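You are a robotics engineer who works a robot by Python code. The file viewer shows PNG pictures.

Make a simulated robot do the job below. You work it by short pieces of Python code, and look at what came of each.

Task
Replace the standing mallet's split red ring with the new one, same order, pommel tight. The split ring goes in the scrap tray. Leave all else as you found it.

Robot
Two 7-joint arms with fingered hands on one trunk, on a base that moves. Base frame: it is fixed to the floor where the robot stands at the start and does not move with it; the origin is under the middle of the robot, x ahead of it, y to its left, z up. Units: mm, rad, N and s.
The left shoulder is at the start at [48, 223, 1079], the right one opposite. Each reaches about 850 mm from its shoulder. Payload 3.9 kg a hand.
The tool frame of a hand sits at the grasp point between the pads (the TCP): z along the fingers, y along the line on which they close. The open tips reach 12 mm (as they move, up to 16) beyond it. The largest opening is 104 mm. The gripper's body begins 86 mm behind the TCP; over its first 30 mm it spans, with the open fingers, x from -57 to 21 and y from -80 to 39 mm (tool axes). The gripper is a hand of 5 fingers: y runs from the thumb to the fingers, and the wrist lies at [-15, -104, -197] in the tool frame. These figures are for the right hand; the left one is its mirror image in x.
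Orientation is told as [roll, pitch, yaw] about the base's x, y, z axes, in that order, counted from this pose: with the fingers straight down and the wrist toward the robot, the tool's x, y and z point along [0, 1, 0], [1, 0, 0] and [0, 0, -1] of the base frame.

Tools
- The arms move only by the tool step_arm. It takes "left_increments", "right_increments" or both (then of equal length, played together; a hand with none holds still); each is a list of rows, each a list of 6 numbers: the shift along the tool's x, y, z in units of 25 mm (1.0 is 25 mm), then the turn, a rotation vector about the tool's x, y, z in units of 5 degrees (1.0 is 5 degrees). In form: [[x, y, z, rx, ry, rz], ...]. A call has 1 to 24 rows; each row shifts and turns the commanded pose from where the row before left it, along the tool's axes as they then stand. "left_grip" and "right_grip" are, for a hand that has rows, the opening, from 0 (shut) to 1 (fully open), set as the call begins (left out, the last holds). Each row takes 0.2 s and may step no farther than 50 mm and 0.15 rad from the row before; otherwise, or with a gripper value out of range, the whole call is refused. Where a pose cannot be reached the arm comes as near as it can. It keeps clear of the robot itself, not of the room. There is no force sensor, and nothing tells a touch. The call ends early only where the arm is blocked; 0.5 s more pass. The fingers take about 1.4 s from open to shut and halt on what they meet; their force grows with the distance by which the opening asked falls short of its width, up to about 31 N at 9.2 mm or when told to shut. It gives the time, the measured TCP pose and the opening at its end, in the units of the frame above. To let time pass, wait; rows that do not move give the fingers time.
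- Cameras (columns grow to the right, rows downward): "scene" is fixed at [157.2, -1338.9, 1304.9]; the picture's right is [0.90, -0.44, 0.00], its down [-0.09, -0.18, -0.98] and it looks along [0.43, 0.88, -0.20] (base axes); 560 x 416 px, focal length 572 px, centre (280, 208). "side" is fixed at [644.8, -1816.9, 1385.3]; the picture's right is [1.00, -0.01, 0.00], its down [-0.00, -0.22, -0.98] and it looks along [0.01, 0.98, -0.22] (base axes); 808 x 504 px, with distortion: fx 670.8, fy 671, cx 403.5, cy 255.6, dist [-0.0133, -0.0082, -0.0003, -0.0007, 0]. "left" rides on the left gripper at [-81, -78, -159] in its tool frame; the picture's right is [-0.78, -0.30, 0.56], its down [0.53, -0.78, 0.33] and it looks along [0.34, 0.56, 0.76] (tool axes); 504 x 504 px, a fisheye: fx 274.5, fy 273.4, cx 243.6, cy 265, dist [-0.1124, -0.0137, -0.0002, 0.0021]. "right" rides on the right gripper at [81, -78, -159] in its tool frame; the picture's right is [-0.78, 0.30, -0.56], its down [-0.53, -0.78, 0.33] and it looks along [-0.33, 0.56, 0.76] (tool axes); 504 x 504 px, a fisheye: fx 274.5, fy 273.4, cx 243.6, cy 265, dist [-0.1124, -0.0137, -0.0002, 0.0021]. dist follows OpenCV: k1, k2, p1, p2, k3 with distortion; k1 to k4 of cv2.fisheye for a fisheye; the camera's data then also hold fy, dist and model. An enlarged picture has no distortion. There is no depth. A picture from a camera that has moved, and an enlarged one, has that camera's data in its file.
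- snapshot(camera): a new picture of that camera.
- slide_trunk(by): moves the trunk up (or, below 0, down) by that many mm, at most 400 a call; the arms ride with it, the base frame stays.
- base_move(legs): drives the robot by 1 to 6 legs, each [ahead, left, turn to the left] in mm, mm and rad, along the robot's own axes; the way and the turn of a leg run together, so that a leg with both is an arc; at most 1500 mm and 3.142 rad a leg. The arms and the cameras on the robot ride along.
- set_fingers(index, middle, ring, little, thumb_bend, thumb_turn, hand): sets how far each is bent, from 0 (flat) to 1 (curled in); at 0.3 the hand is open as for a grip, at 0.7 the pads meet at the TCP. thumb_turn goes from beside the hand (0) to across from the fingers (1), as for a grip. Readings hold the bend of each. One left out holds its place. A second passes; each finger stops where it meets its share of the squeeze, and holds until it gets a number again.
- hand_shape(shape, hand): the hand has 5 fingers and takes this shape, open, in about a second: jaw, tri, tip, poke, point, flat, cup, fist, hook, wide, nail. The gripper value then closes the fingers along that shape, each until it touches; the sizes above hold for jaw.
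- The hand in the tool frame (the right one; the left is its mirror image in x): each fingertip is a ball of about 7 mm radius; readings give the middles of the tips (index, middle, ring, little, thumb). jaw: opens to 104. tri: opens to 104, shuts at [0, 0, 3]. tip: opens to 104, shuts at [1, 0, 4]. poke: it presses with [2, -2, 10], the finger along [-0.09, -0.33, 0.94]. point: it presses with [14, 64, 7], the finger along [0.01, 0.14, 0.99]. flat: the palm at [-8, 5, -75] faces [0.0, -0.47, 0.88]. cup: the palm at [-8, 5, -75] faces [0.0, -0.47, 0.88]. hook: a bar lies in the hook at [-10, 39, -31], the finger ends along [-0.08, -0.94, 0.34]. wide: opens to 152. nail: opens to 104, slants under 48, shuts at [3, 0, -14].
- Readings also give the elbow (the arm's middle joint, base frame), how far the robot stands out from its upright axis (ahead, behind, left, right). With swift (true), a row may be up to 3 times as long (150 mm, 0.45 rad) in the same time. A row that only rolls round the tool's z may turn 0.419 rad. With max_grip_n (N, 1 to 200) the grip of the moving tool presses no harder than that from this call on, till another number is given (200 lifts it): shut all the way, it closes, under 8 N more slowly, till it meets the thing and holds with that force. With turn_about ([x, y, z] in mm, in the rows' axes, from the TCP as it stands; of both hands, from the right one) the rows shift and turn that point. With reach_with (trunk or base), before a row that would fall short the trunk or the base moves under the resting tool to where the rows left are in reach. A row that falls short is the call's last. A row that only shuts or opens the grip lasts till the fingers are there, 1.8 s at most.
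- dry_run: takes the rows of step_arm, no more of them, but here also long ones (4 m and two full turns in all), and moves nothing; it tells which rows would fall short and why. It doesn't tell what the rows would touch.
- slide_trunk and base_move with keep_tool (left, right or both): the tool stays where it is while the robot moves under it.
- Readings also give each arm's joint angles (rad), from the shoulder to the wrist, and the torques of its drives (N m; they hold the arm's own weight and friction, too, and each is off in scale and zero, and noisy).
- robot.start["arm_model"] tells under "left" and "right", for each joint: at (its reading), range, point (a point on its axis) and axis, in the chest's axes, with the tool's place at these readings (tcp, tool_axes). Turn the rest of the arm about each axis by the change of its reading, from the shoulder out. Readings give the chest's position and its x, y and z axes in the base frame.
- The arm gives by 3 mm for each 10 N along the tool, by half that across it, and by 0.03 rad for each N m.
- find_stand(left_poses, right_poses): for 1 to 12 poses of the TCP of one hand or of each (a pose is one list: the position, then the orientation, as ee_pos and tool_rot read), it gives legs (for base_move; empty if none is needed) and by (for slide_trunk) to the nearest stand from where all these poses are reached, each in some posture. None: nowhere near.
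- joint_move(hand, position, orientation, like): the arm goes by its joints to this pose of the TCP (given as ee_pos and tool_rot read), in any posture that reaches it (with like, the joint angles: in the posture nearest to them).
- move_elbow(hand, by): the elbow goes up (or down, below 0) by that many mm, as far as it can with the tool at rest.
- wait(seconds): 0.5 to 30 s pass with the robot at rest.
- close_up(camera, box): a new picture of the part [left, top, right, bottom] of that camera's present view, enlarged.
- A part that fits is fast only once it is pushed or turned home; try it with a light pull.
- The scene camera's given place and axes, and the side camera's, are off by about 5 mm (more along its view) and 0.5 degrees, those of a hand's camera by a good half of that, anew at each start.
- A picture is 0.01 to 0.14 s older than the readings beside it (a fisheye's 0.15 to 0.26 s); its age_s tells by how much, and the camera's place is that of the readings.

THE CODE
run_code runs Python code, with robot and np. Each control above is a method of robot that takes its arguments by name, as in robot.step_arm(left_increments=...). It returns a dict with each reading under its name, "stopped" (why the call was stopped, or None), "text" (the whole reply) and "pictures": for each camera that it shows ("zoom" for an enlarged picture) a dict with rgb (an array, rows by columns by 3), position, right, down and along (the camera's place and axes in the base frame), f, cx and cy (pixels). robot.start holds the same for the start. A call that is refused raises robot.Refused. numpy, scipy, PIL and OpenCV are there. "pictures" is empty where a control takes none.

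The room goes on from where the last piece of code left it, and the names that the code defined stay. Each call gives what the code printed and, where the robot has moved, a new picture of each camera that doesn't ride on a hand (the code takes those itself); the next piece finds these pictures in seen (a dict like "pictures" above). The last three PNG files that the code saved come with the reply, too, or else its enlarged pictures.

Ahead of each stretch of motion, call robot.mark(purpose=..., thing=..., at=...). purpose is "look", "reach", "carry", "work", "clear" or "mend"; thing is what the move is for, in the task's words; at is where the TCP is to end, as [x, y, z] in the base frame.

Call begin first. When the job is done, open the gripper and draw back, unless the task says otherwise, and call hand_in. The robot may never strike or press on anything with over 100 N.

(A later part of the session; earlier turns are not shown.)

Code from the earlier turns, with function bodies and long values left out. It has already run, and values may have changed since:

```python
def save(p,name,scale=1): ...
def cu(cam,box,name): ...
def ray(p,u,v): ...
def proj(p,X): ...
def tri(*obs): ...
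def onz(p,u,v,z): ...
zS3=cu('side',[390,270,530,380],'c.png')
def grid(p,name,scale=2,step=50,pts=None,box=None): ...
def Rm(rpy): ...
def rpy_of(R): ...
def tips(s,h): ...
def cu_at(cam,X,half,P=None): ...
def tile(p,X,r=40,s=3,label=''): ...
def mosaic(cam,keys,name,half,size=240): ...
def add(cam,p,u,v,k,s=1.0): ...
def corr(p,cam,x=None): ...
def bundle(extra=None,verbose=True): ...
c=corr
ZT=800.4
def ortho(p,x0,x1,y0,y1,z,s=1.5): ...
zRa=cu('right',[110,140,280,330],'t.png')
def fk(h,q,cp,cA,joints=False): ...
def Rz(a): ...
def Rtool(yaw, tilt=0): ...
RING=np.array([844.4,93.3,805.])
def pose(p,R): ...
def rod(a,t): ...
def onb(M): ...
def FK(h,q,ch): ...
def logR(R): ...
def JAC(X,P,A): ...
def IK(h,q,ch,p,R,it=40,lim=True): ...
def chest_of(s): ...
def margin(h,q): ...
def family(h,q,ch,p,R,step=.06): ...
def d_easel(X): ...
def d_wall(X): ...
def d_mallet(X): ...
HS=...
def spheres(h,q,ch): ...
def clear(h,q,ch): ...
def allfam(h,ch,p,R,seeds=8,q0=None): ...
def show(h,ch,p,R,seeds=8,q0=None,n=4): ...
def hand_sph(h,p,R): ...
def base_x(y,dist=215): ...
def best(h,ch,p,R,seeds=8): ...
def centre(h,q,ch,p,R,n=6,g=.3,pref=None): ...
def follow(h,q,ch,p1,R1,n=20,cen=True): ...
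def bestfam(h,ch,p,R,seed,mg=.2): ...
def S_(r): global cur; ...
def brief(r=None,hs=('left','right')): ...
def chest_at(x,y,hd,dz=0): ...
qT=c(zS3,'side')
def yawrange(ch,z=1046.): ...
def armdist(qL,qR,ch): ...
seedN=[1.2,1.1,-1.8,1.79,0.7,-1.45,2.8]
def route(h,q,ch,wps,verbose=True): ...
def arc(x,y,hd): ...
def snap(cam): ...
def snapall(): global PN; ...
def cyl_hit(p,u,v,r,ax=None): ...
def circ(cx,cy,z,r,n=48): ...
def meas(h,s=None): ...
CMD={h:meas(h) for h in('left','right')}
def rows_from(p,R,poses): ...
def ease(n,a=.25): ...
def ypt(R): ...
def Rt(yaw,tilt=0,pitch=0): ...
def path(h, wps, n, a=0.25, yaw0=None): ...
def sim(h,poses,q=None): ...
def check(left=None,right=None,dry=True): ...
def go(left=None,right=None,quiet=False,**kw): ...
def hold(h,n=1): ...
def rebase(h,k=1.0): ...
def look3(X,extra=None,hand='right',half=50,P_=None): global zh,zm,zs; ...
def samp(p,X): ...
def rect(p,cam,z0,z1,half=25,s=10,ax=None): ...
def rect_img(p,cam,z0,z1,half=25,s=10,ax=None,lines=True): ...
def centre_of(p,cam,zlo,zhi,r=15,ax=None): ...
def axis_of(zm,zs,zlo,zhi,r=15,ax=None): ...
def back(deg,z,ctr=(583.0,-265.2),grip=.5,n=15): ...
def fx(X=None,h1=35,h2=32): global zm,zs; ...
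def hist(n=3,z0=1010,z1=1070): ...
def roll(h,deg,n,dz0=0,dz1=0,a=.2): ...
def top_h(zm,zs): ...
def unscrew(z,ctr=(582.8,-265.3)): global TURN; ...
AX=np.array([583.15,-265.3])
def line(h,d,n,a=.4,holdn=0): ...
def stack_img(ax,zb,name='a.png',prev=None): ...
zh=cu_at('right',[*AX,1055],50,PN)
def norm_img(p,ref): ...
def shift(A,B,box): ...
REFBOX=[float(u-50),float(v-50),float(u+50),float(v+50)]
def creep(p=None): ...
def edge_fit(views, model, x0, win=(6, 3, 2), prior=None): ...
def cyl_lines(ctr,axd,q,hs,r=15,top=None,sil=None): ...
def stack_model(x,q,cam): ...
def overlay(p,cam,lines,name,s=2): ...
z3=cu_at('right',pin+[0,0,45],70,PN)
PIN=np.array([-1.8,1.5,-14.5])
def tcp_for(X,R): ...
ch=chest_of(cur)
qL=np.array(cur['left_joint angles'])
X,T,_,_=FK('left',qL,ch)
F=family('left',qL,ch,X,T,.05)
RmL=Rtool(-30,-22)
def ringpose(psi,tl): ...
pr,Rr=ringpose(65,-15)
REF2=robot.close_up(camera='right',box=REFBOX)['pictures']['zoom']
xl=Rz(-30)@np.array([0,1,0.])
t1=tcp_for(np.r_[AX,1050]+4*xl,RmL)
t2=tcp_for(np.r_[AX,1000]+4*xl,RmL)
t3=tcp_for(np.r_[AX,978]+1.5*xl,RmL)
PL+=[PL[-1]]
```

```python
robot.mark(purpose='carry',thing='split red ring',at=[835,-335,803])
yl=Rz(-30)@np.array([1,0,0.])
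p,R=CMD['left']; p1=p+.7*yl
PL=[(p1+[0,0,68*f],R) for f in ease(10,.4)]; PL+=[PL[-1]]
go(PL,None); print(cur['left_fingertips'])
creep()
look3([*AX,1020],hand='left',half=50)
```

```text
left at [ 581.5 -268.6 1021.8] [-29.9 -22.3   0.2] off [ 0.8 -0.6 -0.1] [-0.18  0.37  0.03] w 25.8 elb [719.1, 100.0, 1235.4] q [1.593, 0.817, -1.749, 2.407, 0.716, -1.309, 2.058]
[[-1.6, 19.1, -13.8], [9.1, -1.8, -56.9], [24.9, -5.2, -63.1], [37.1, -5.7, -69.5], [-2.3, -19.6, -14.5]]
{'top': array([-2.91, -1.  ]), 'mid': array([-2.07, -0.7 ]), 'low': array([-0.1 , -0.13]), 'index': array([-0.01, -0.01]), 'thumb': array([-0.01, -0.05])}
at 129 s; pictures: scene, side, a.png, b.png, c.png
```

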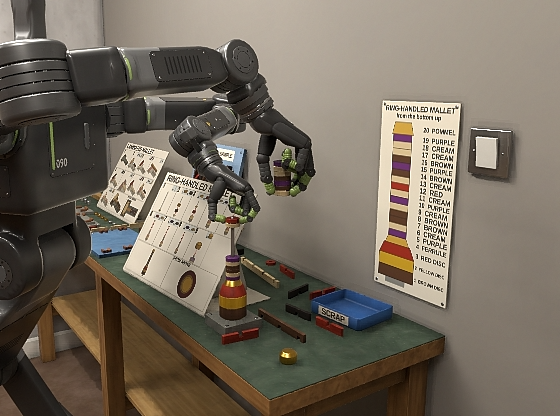

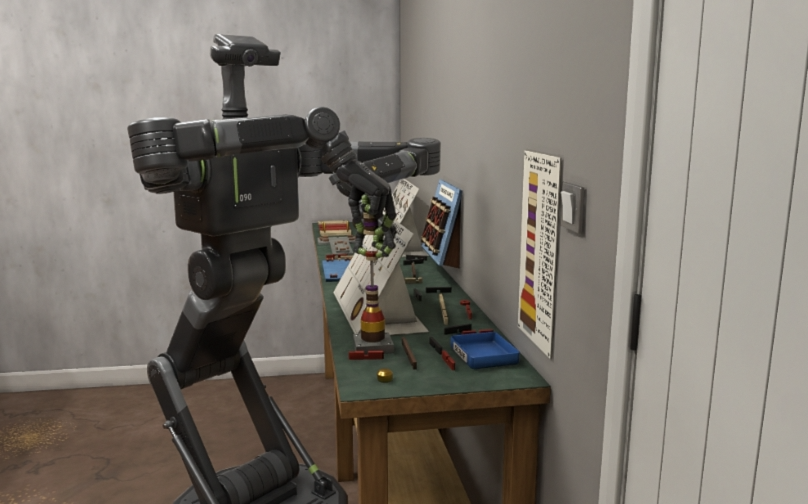

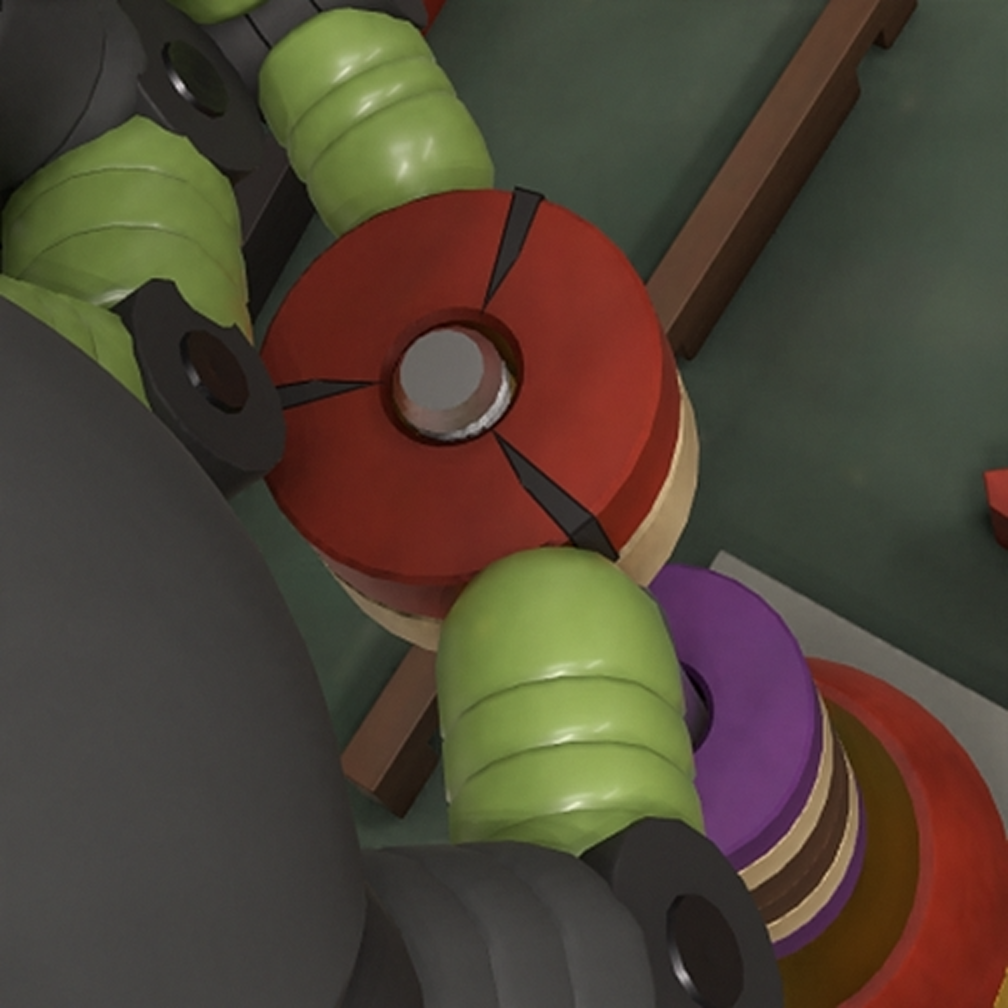

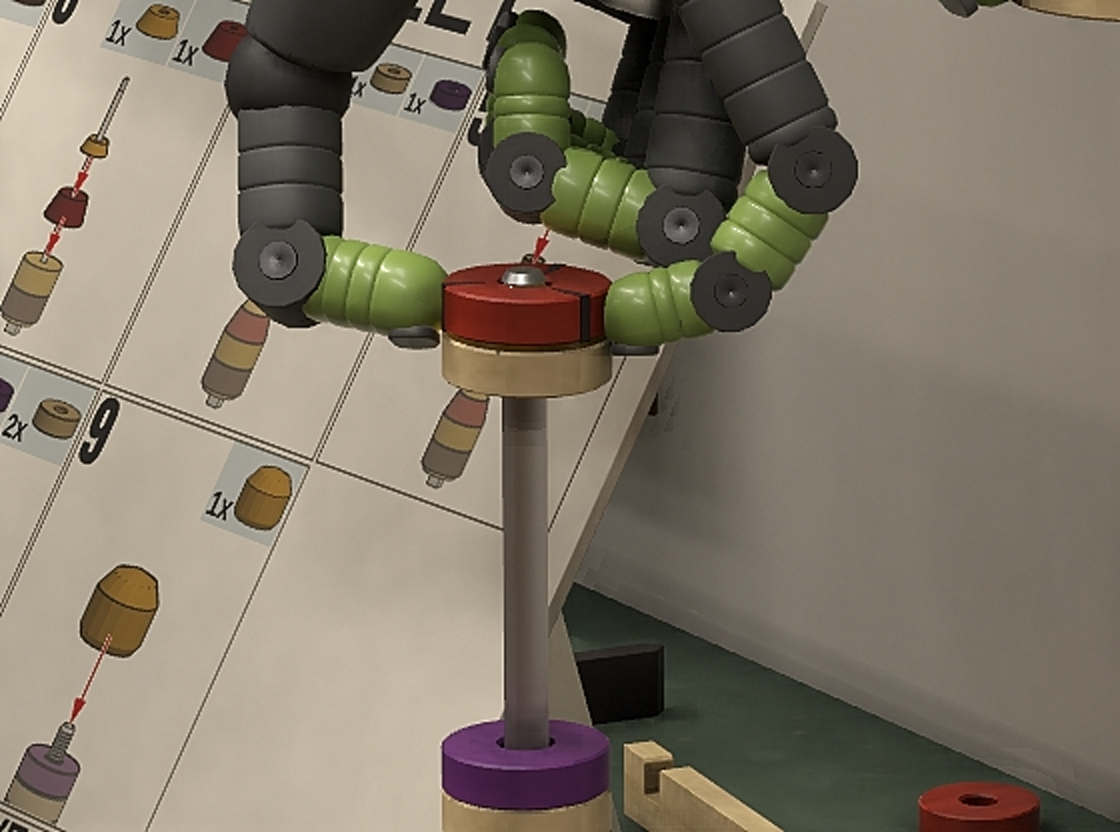

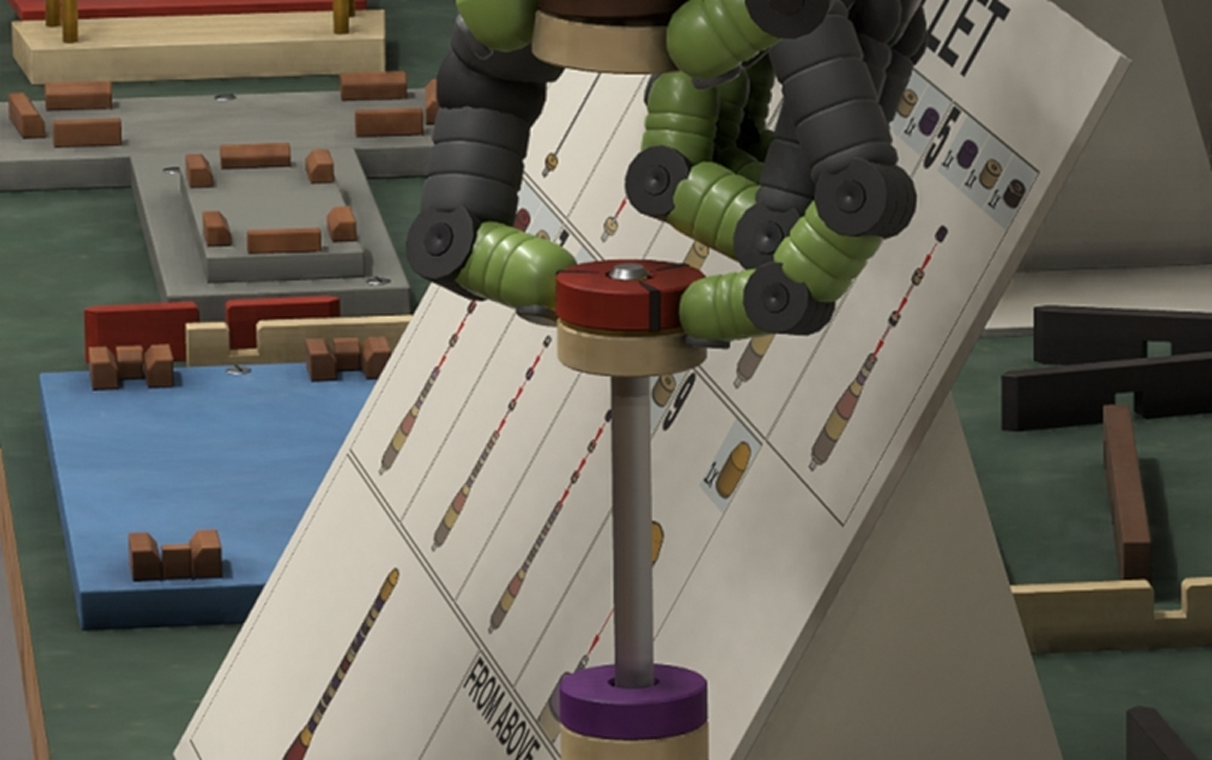

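```python
robot.mark(purpose='mend',thing='split red ring',at=[581,-268,957.5])
go(line('left',[0,0,-68],9),None)
p,R=CMD['left']
go([(p,R),(p+[0,0,1.8],R),(p+[0,0,3.6],R)],None,left_grip=.37)
go(hold('left'),None,left_grip=0,max_grip_n=5); print(cur['left_fingertips'])
creep()
look3([*AX,980],hand='left',half=50)
```

```text
left at [ 582.3 -269.6  954.2] [-29.9 -22.3   0.1] off [ 1.6 -1.6  0.3] [-0.24  0.27  0.03] w 25.7 elb [717.3, 91.3, 1198.8] q [1.442, 0.792, -1.861, 2.344, 0.471, -1.25, 2.121]
left at [ 580.3 -269.3  957.8] [-29.9 -22.3   0.1] off [-0.4 -1.3  0.3] [-0.24  0.27  0.03] w 38.0 elb [716.9, 89.7, 1201.1] q [1.45, 0.794, -1.854, 2.349, 0.485, -1.253, 2.117]
left at [ 580.3 -269.2  957.7] [-29.9 -22.3   0.2] off [-0.4 -1.2  0.2] [-0.18  0.37  0.03] w 24.9 elb [716.9, 89.7, 1201.1] q [1.45, 0.794, -1.854, 2.349, 0.485, -1.253, 2.115]
[[-2.1, 18.6, -13.8], [8.1, -4.3, -51.3], [26.4, -7.1, -59.6], [35.8, -8.4, -66.2], [-1.9, -20.8, -14.9]]
{'top': array([-2.23, -0.67]), 'mid': array([-1.58, -0.44]), 'low': array([-0.1 , -0.11]), 'index': array([ 0.  , -0.01]), 'thumb': array([ 0.01, -0.09])}
at 135 s; pictures: scene, side, a.png, b.png, c.png
```

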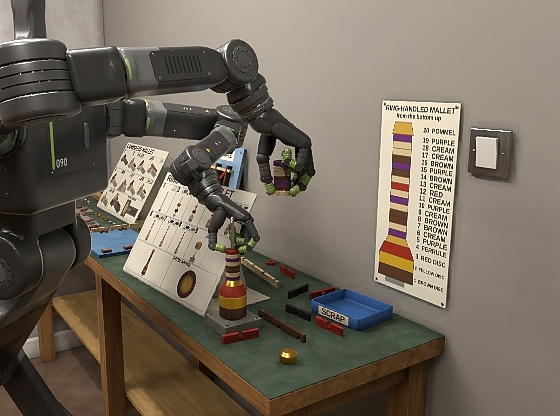

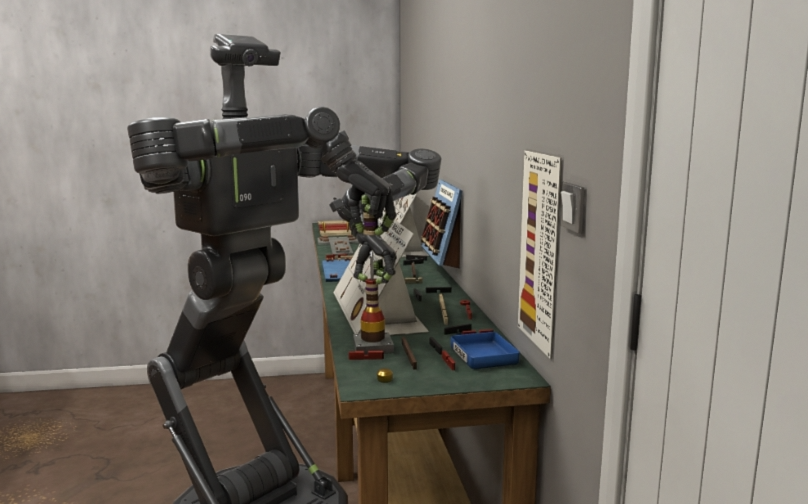

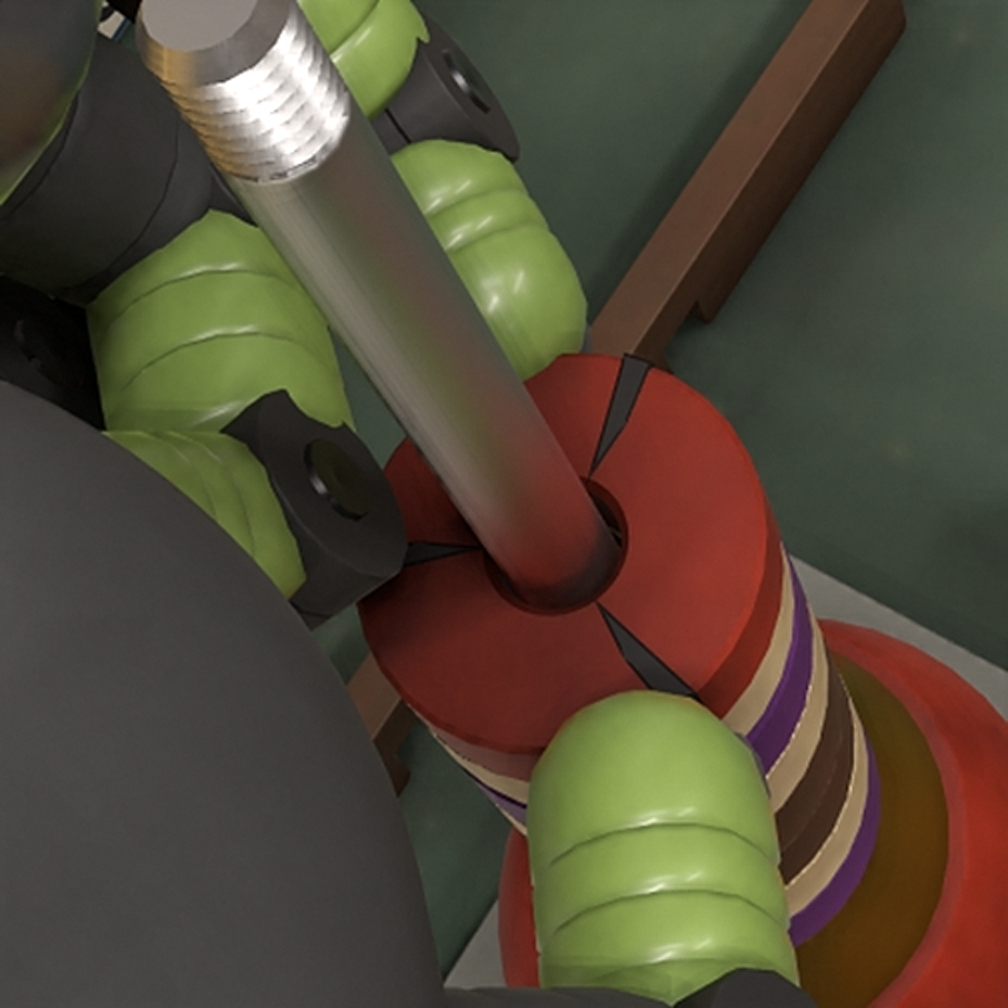

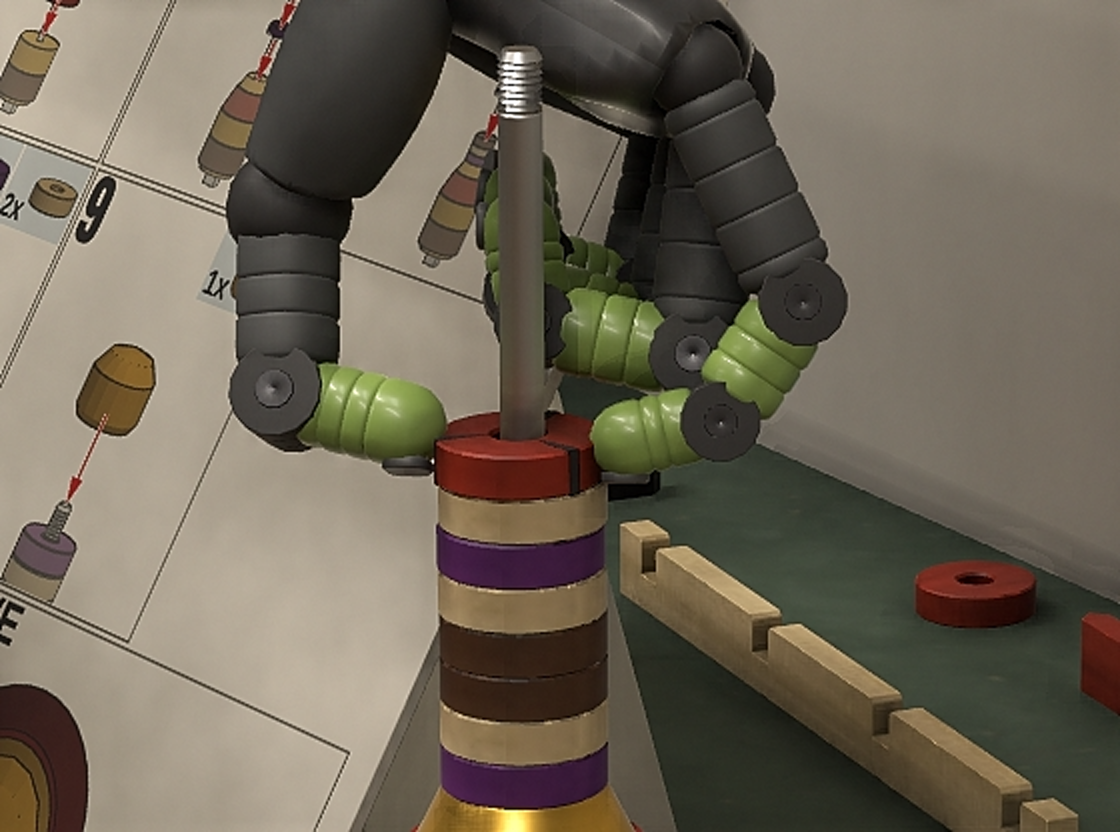

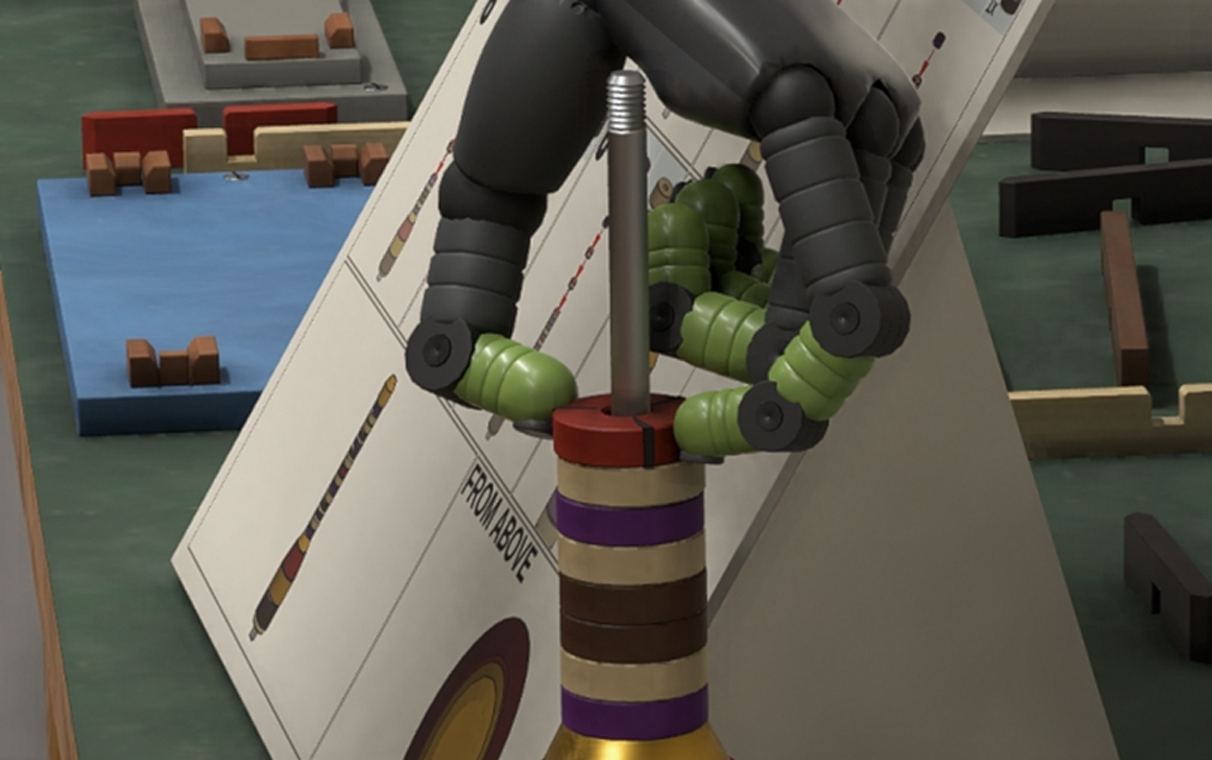

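```python
robot.mark(purpose='carry',thing='split red ring',at=[835,-335,803])
p,R=CMD['left']; p1=p+.5*yl+.4*xl
PL=[(p1+[0,0,70*f],R) for f in ease(10,.4)]
go(PL,None); print(cur['left_fingertips'])
creep()
look3([*AX,1020],hand='left',half=50)
```

```text
left at [ 581.9 -269.5 1026.9] [-29.9 -22.3   0.2] off [ 0.6 -1.6 -0.6] [-0.18  0.37  0.03] w 24.7 elb [716.3, 99.6, 1241.4] q [1.625, 0.817, -1.749, 2.41, 0.745, -1.307, 2.056]
[[-2.1, 18.6, -13.8], [8.9, -3.7, -57.3], [25.0, -5.2, -64.1], [36.7, -6.0, -69.6], [-1.9, -20.8, -14.9]]
{'top': array([-1.56, -0.31]), 'mid': array([-1.07, -0.32]), 'low': array([-0.09, -0.08]), 'index': array([-0.01, -0.01]), 'thumb': array([-0.01, -0.06])}
at 137 s; pictures: scene, side, a.png, b.png, c.png
```

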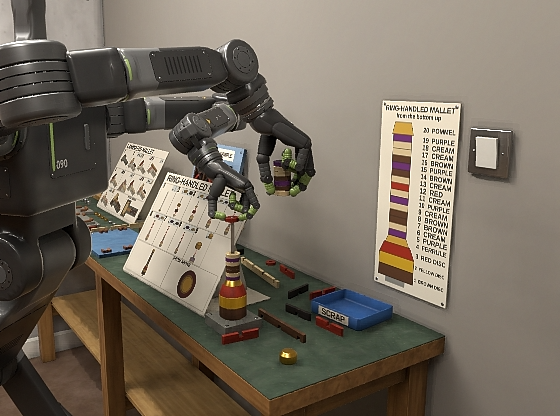

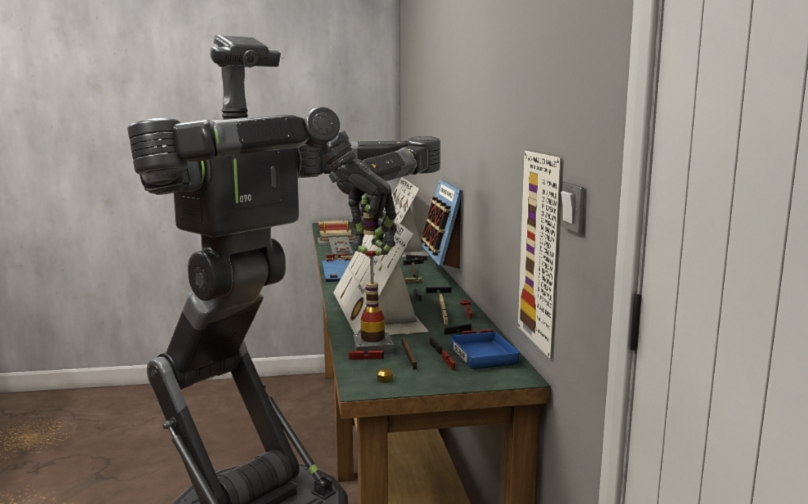

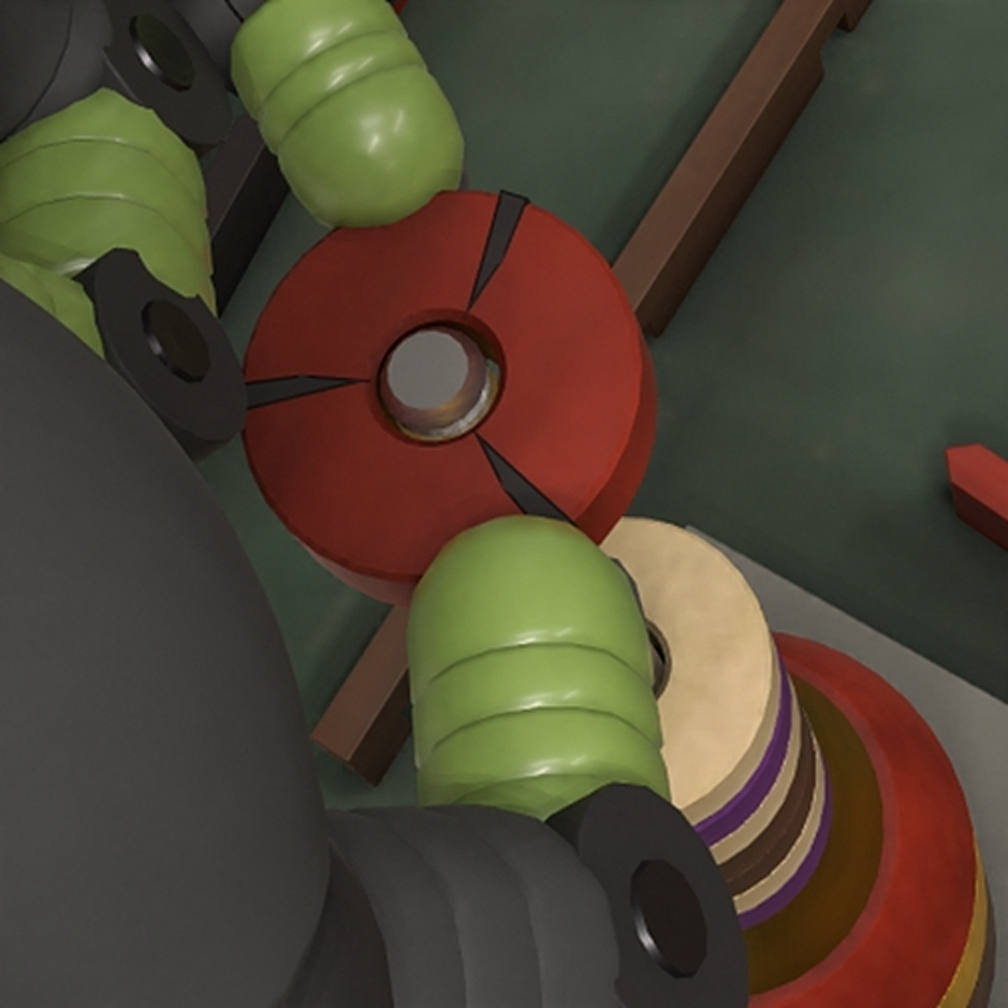

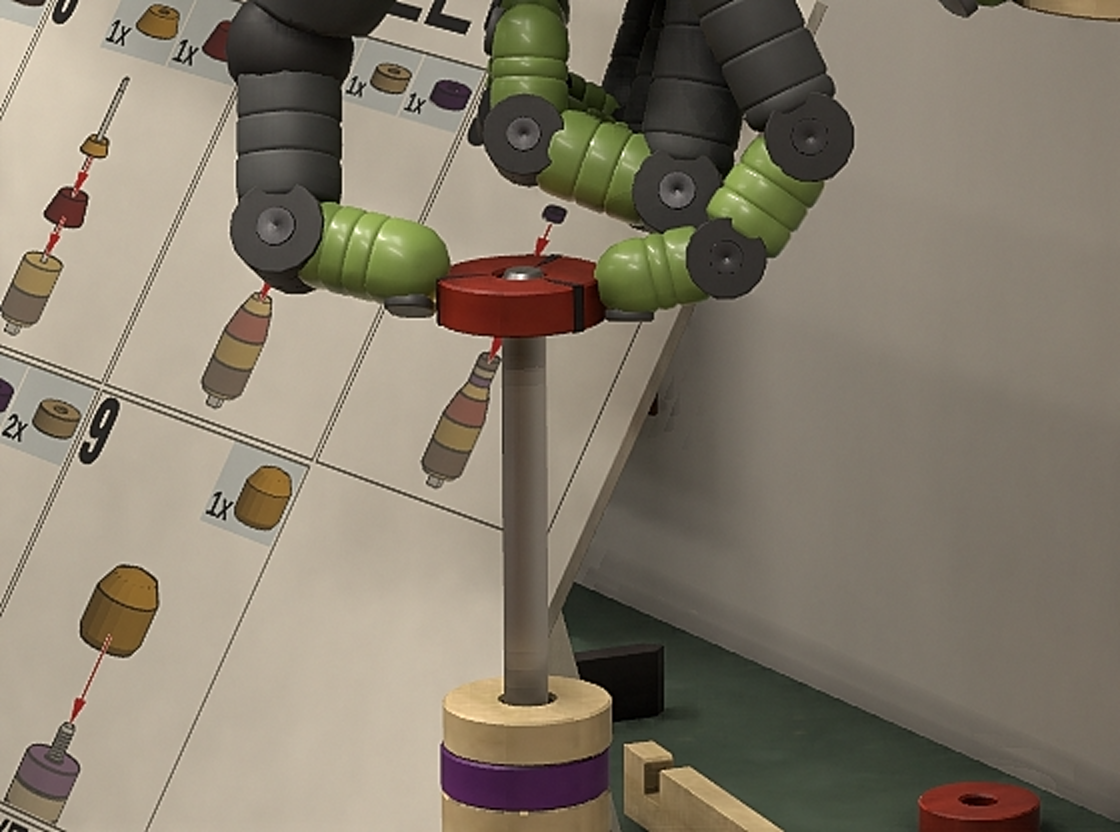

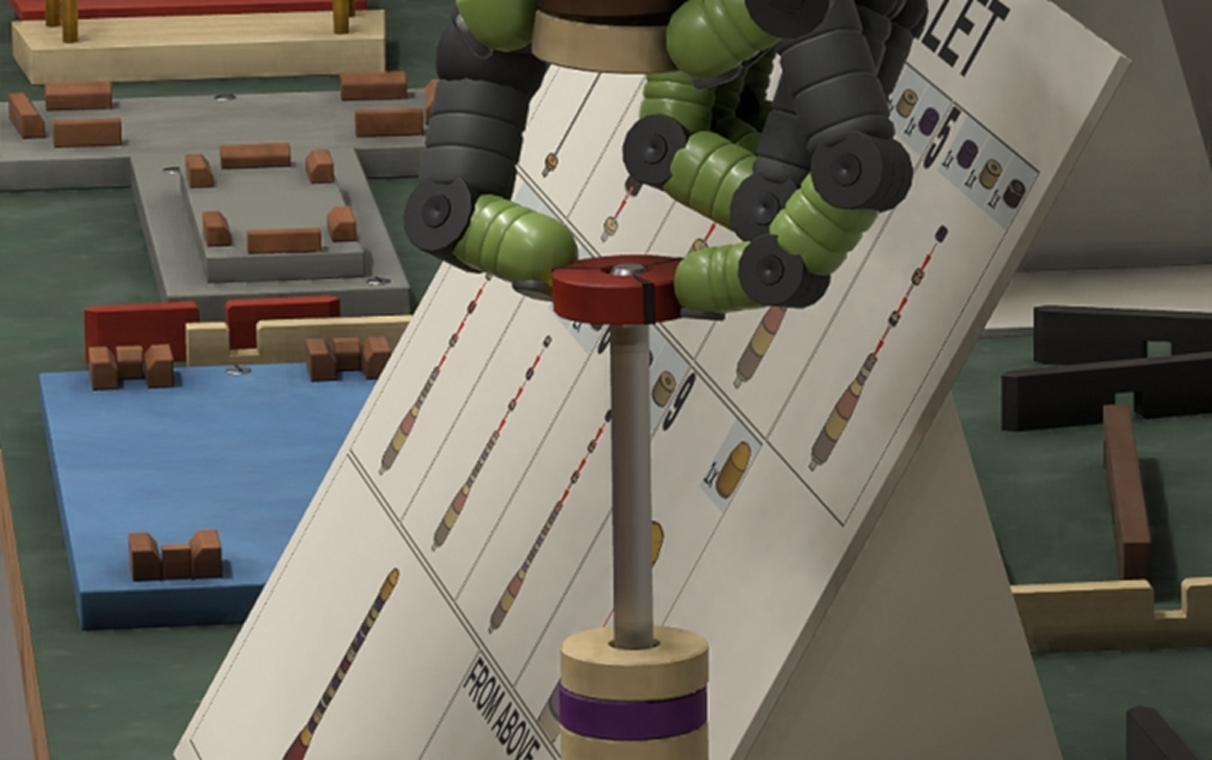

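```python
SPL=dict(cmd=(CMD['left'][0].copy(),CMD['left'][1].copy()),zh=zh)
RINGT=CMD['left'][1].T@(np.array([582.7,-265.5,1038.5])-CMD['left'][0]); print('ring in tool',RINGT.round(1))
q3=c(z3,'right'); qq=c(zRa,'right')
TC=np.array([onz(q3,u/2,v/2,830) for u,v in[(672,759),(813,799),(809,886),(651,856)]]); print(TC)
print(onz(qT,462,401,830),onz(qT,677,378,830),onz(qT,563,285,830),onz(qT,360,305,830))
TCc=np.array([847.5,-322.]); Tu=Rz(14.5)[:2,0]; Tv=Rz(14.5)[:2,1]
rim=np.array([[*(TCc+a*57*Tu+b*74*Tv),830] for a,b in[(1,1),(1,-1),(-1,-1),(-1,1)]]); rimL=np.vstack([np.linspace(rim[i],rim[(i+1)%4],15) for i in range(4)])
overlay(z3,'right',[rimL],'a.png'); overlay(zS3,'side',[rimL],'b.png',1.3)
def d_tray(S):
    u=np.abs((S[:,:2]-TCc)@Tu); v=np.abs((S[:,:2]-TCc)@Tv); din=np.minimum(54-u,71-v)
    dh=np.where(din>0,din,np.maximum(0,-din-3)); return (np.hypot(dh,np.maximum(0,S[:,2]-830))-S[:,3]).min()
ch=chest_of(cur); qL=np.array(cur['left_joint angles'])
for zc in(811,816):
  for yw in(-30,-40,-50,-60,-76):
    for tl in(-22,-12):
        R=Rtool(yw,tl)
        b=max((d_tray(hand_sph('left',np.r_[TCc+a*Tu+b_*Tv,zc]-R@RINGT,R)),a,b_) for a in range(-30,20,2) for b_ in range(-30,30,2))
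        p=np.r_[TCc+b[1]*Tu+b[2]*Tv,zc]-R@RINGT
        q=follow('left',qL,ch,p+[-30,0,230],R,10,False)[-1][0]; q,e=follow('left',q,ch,p,R,10,False)[-1]
        print(zc,yw,tl,'tray %.0f'%b[0],b[1:],p.round(),'err %.3f'%e,q.round(2),{k:int(v) for k,v in clear('left',q,ch).items()})
```

```text
ring in tool [ -1.6   0.  -11.3]
[[ 879.  -241.   830. ]
 [ 923.8 -380.1  830. ]
 [ 809.1 -415.2  830. ]
 [ 764.2 -272.8  830. ]]
[ 811.6 -406.4  830. ] [ 921.5 -377.4  830. ] [ 884.7 -238.5  830. ] [ 772.7 -268.4  830. ]
811 -30 -22 tray -1 (-10, -14) [ 840. -340.  800.] err 0.000 [ 1.23  0.57 -1.85  1.09  0.94 -0.37  1.35] {'easel': 23, 'wall': 35, 'mallet': 140}
811 -30 -12 tray -1 (-8, 14) [ 836. -311.  800.] err 0.000 [ 1.27  0.61 -1.88  1.22  0.77 -0.57  1.45] {'easel': 21, 'wall': 41, 'mallet': 121}
811 -40 -22 tray 1 (-14, 14) [ 829. -314.  800.] err 0.000 [ 1.26  0.65 -1.9   1.14  1.3  -0.26  0.89] {'easel': 26, 'wall': 35, 'mallet': 130}
811 -40 -12 tray 1 (-12, 14) [ 832. -312.  800.] err 0.000 [ 1.28  0.62 -1.9   1.19  0.97 -0.44  1.13] {'easel': 28, 'wall': 39, 'mallet': 115}
811 -50 -22 tray 4 (-20, 8) [ 824. -321.  800.] err 0.000 [ 1.16  0.62 -1.7   1.02  1.79 -0.37  0.15] {'easel': 18, 'wall': 35, 'mallet': 134}
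811 -50 -12 tray 5 (-18, 8) [ 827. -319.  800.] err 0.000 [ 1.28  0.6  -1.9   1.11  1.34 -0.36  0.64] {'easel': 28, 'wall': 40, 'mallet': 113}
811 -60 -22 tray 9 (-24, 0) [ 822. -329.  800.] err 0.000 [ 1.12  0.55 -1.56  0.85  2.03 -0.55 -0.32] {'easel': -2, 'wall': 20, 'mallet': 142}
811 -60 -12 tray 9 (-22, 0) [ 825. -328.  800.] err 0.000 [ 1.22  0.56 -1.76  0.99  1.73 -0.43  0.03] {'easel': 21, 'wall': 40, 'mallet': 118}
811 -76 -22 tray 7 (-20, 0) [ 825. -328.  800.] err 0.000 [ 1.13  0.35 -1.47  0.39  2.27 -0.92 -0.88] {'easel': -30, 'wall': -10, 'mallet': 167}
811 -76 -12 tray 8 (-20, 0) [ 827. -327.  800.] err 0.000 [ 1.16  0.49 -1.59  0.75  2.07 -0.67 -0.66] {'easel': -3, 'wall': 13, 'mallet': 137}
816 -30 -22 tray -1 (-10, -14) [ 840. -340.  805.] err 0.000 [ 1.24  0.58 -1.84  1.1   0.94 -0.38  1.35] {'easel': 25, 'wall': 35, 'mallet': 140}
816 -30 -12 tray -0 (-8, 14) [ 836. -311.  805.] err 0.000 [ 1.28  0.61 -1.88  1.24  0.78 -0.58  1.44] {'easel': 22, 'wall': 41, 'mallet': 121}
816 -40 -22 tray 1 (-14, 14) [ 829. -314.  805.] err 0.000 [ 1.26  0.66 -1.89  1.15  1.29 -0.28  0.89] {'easel': 27, 'wall': 35, 'mallet': 130}
816 -40 -12 tray 1 (-12, 14) [ 832. -312.  805.] err 0.000 [ 1.29  0.62 -1.89  1.2   0.97 -0.45  1.13] {'easel': 29, 'wall': 39, 'mallet': 115}
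816 -50 -22 tray 4 (-20, -14) [ 830. -342.  805.] err 0.000 [ 1.16  0.56 -1.65  0.93  1.81 -0.42  0.1 ] {'easel': 7, 'wall': 33, 'mallet': 141}
816 -50 -12 tray 5 (-18, -14) [ 833. -341.  805.] err 0.000 [ 1.27  0.53 -1.85  1.02  1.42 -0.39  0.54] {'easel': 25, 'wall': 38, 'mallet': 123}
816 -60 -22 tray 9 (-22, -6) [ 825. -335.  805.] err 0.000 [ 1.12  0.53 -1.55  0.83  2.03 -0.57 -0.32] {'easel': -3, 'wall': 17, 'mallet': 146}
816 -60 -12 tray 9 (-20, -2) [ 828. -329.  805.] err 0.000 [ 1.22  0.56 -1.75  0.99  1.73 -0.44  0.02] {'easel': 22, 'wall': 38, 'mallet': 121}
816 -76 -22 tray 10 (-20, -2) [ 826. -330.  805.] err 0.000 [ 1.14  0.36 -1.47  0.41  2.26 -0.91 -0.86] {'easel': -27, 'wall': -11, 'mallet': 167}
816 -76 -12 tray 11 (-20, -2) [ 828. -329.  805.] err 0.000 [ 1.17  0.49 -1.59  0.75  2.07 -0.67 -0.64] {'easel': 0, 'wall': 12, 'mallet': 137}
at 137 s; pictures: a.png, b.png
```

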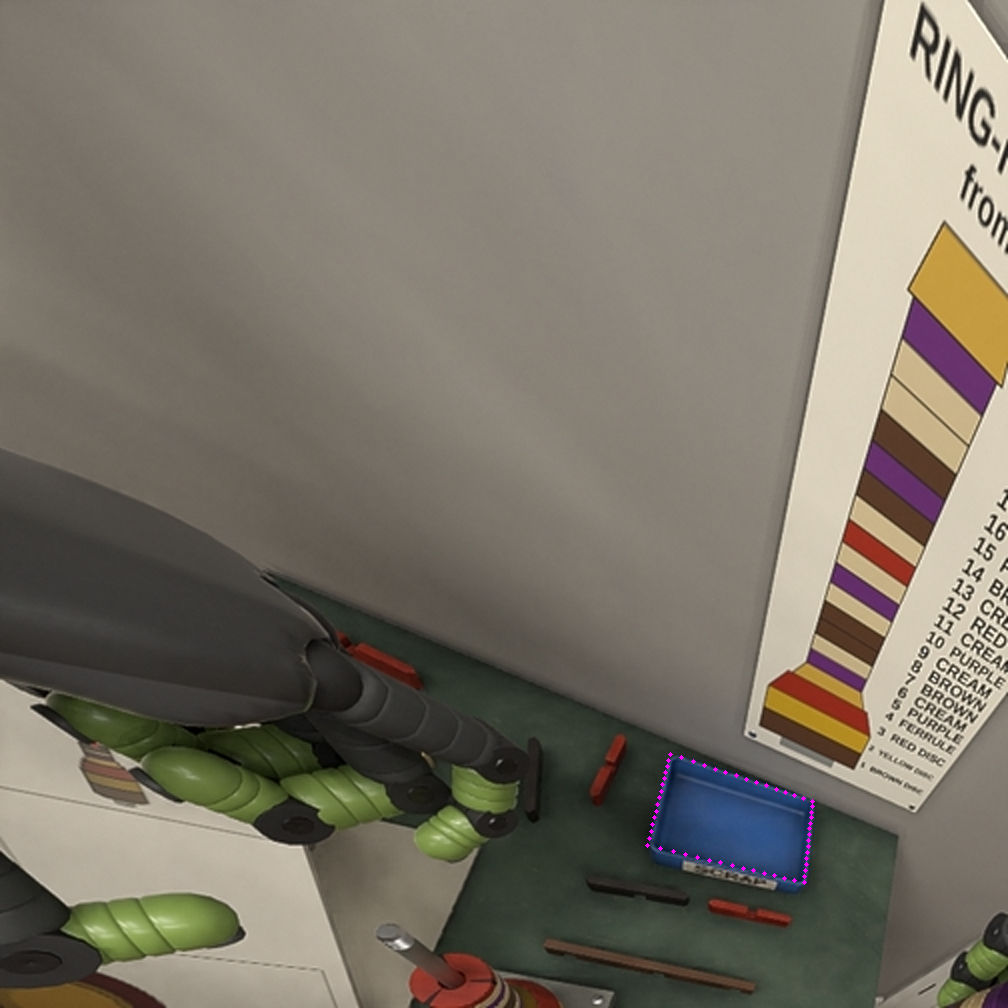

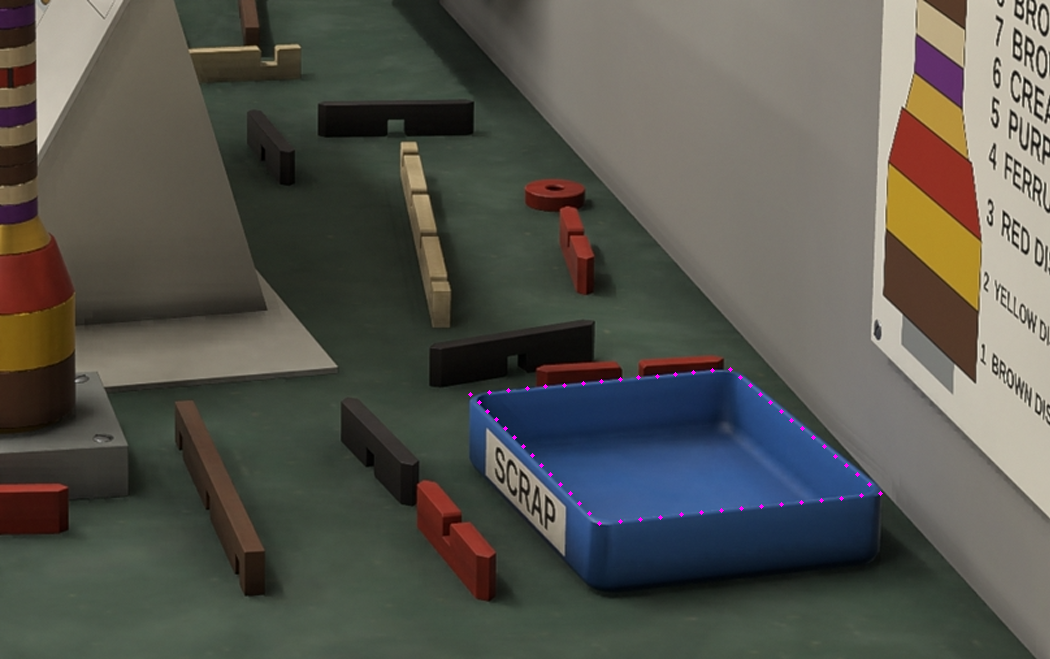

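```python
p,R=CMD['left']; PT=np.array([826.,-324,802])
PL=path('left',[(p[0],p[1],1050,-30,-22),(660,-275,1055,-35,-18),(800,-318,990,-50,-13),(PT[0],PT[1],900,-55,-12),(PT[0],PT[1],850,-55,-12)],20,a=.3)
Q=check(PL,None); print(np.array([p for p,R in PL[:6]]).round(1))
```

```text
left err 0.000 mg 0.10 [ 1.33  0.65 -1.8   1.19  1.46 -0.47  0.43] elb [ 712.   51. 1165.] {'easel': 34, 'wall': 41, 'mallet': 90} step 31.5 mm 0.050 rad
arm distance 111
every row is in reach
left fingertips at the last pose, as now bent (base frame): [[839.0, -340.0, 865.0], [842.0, -311.0, 904.0], [854.0, -298.0, 908.0], [865.0, -291.0, 910.0], [816.0, -307.0, 866.0]]
[[ 581.3 -267.9 1031.7]
 [ 581.3 -267.9 1044. ]
 [ 582.4 -268.  1050.9]
 [ 597.  -269.  1053. ]
 [ 626.3 -271.5 1054.5]
 [ 657.6 -274.7 1055. ]]
at 137 s; pictures: scene, side
```

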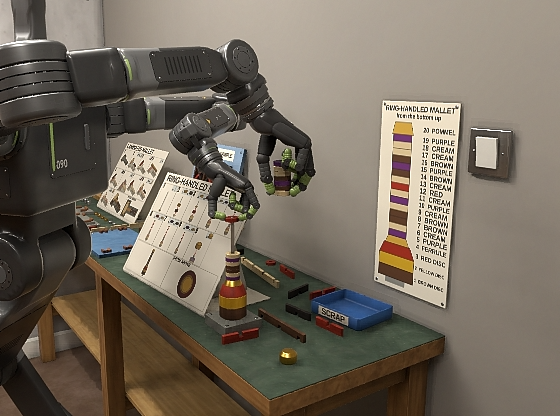

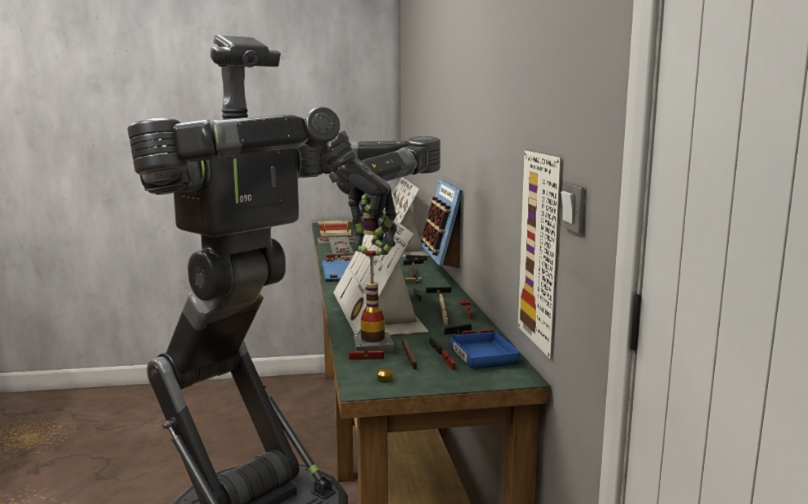

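```python
robot.mark(purpose='carry',thing='split red ring',at=[826,-324,802])
go(PL,None); print(cur['chest position'],clear('left',np.array(cur['left_joint angles']),chest_of(cur)))
creep()
snapall(); pL,RL=meas('left'); X=pL+RL@RINGT
S=hand_sph('left',PT,RL)[len(HS):,:3]; S[:,2]=830
zh=cu_at('left',[*TCc,830],130,PN); overlay(zh,'left',[rimL,S],'a.png')
zs=cu_at('side',[800,-300,930],100); grid(zs,'b.png',1.5,0)
```

```text
left at [ 828.1 -325.5  850.5] [-55.1 -12.3  -0.4] off [ 2.1 -1.5  0.5] [-0.43  0.02 -0.06] w 24.7 elb [708.8, 47.5, 1167.7] q [1.326, 0.653, -1.801, 1.182, 1.475, -0.461, 0.412]
[219.5, -64.9, 1238.3] {'easel': np.float64(35.25977886051062), 'wall': np.float64(39.348239886192765), 'mallet': np.float64(117.75132392171454)}
{'top': array([-3.9 , -1.46]), 'mid': array([-2.76, -1.  ]), 'low': array([-0.2 , -0.14]), 'index': array([-0.01, -0.06]), 'thumb': array([ 0.07, -0.21])}
at 141 s; pictures: scene, side, a.png, b.png
```

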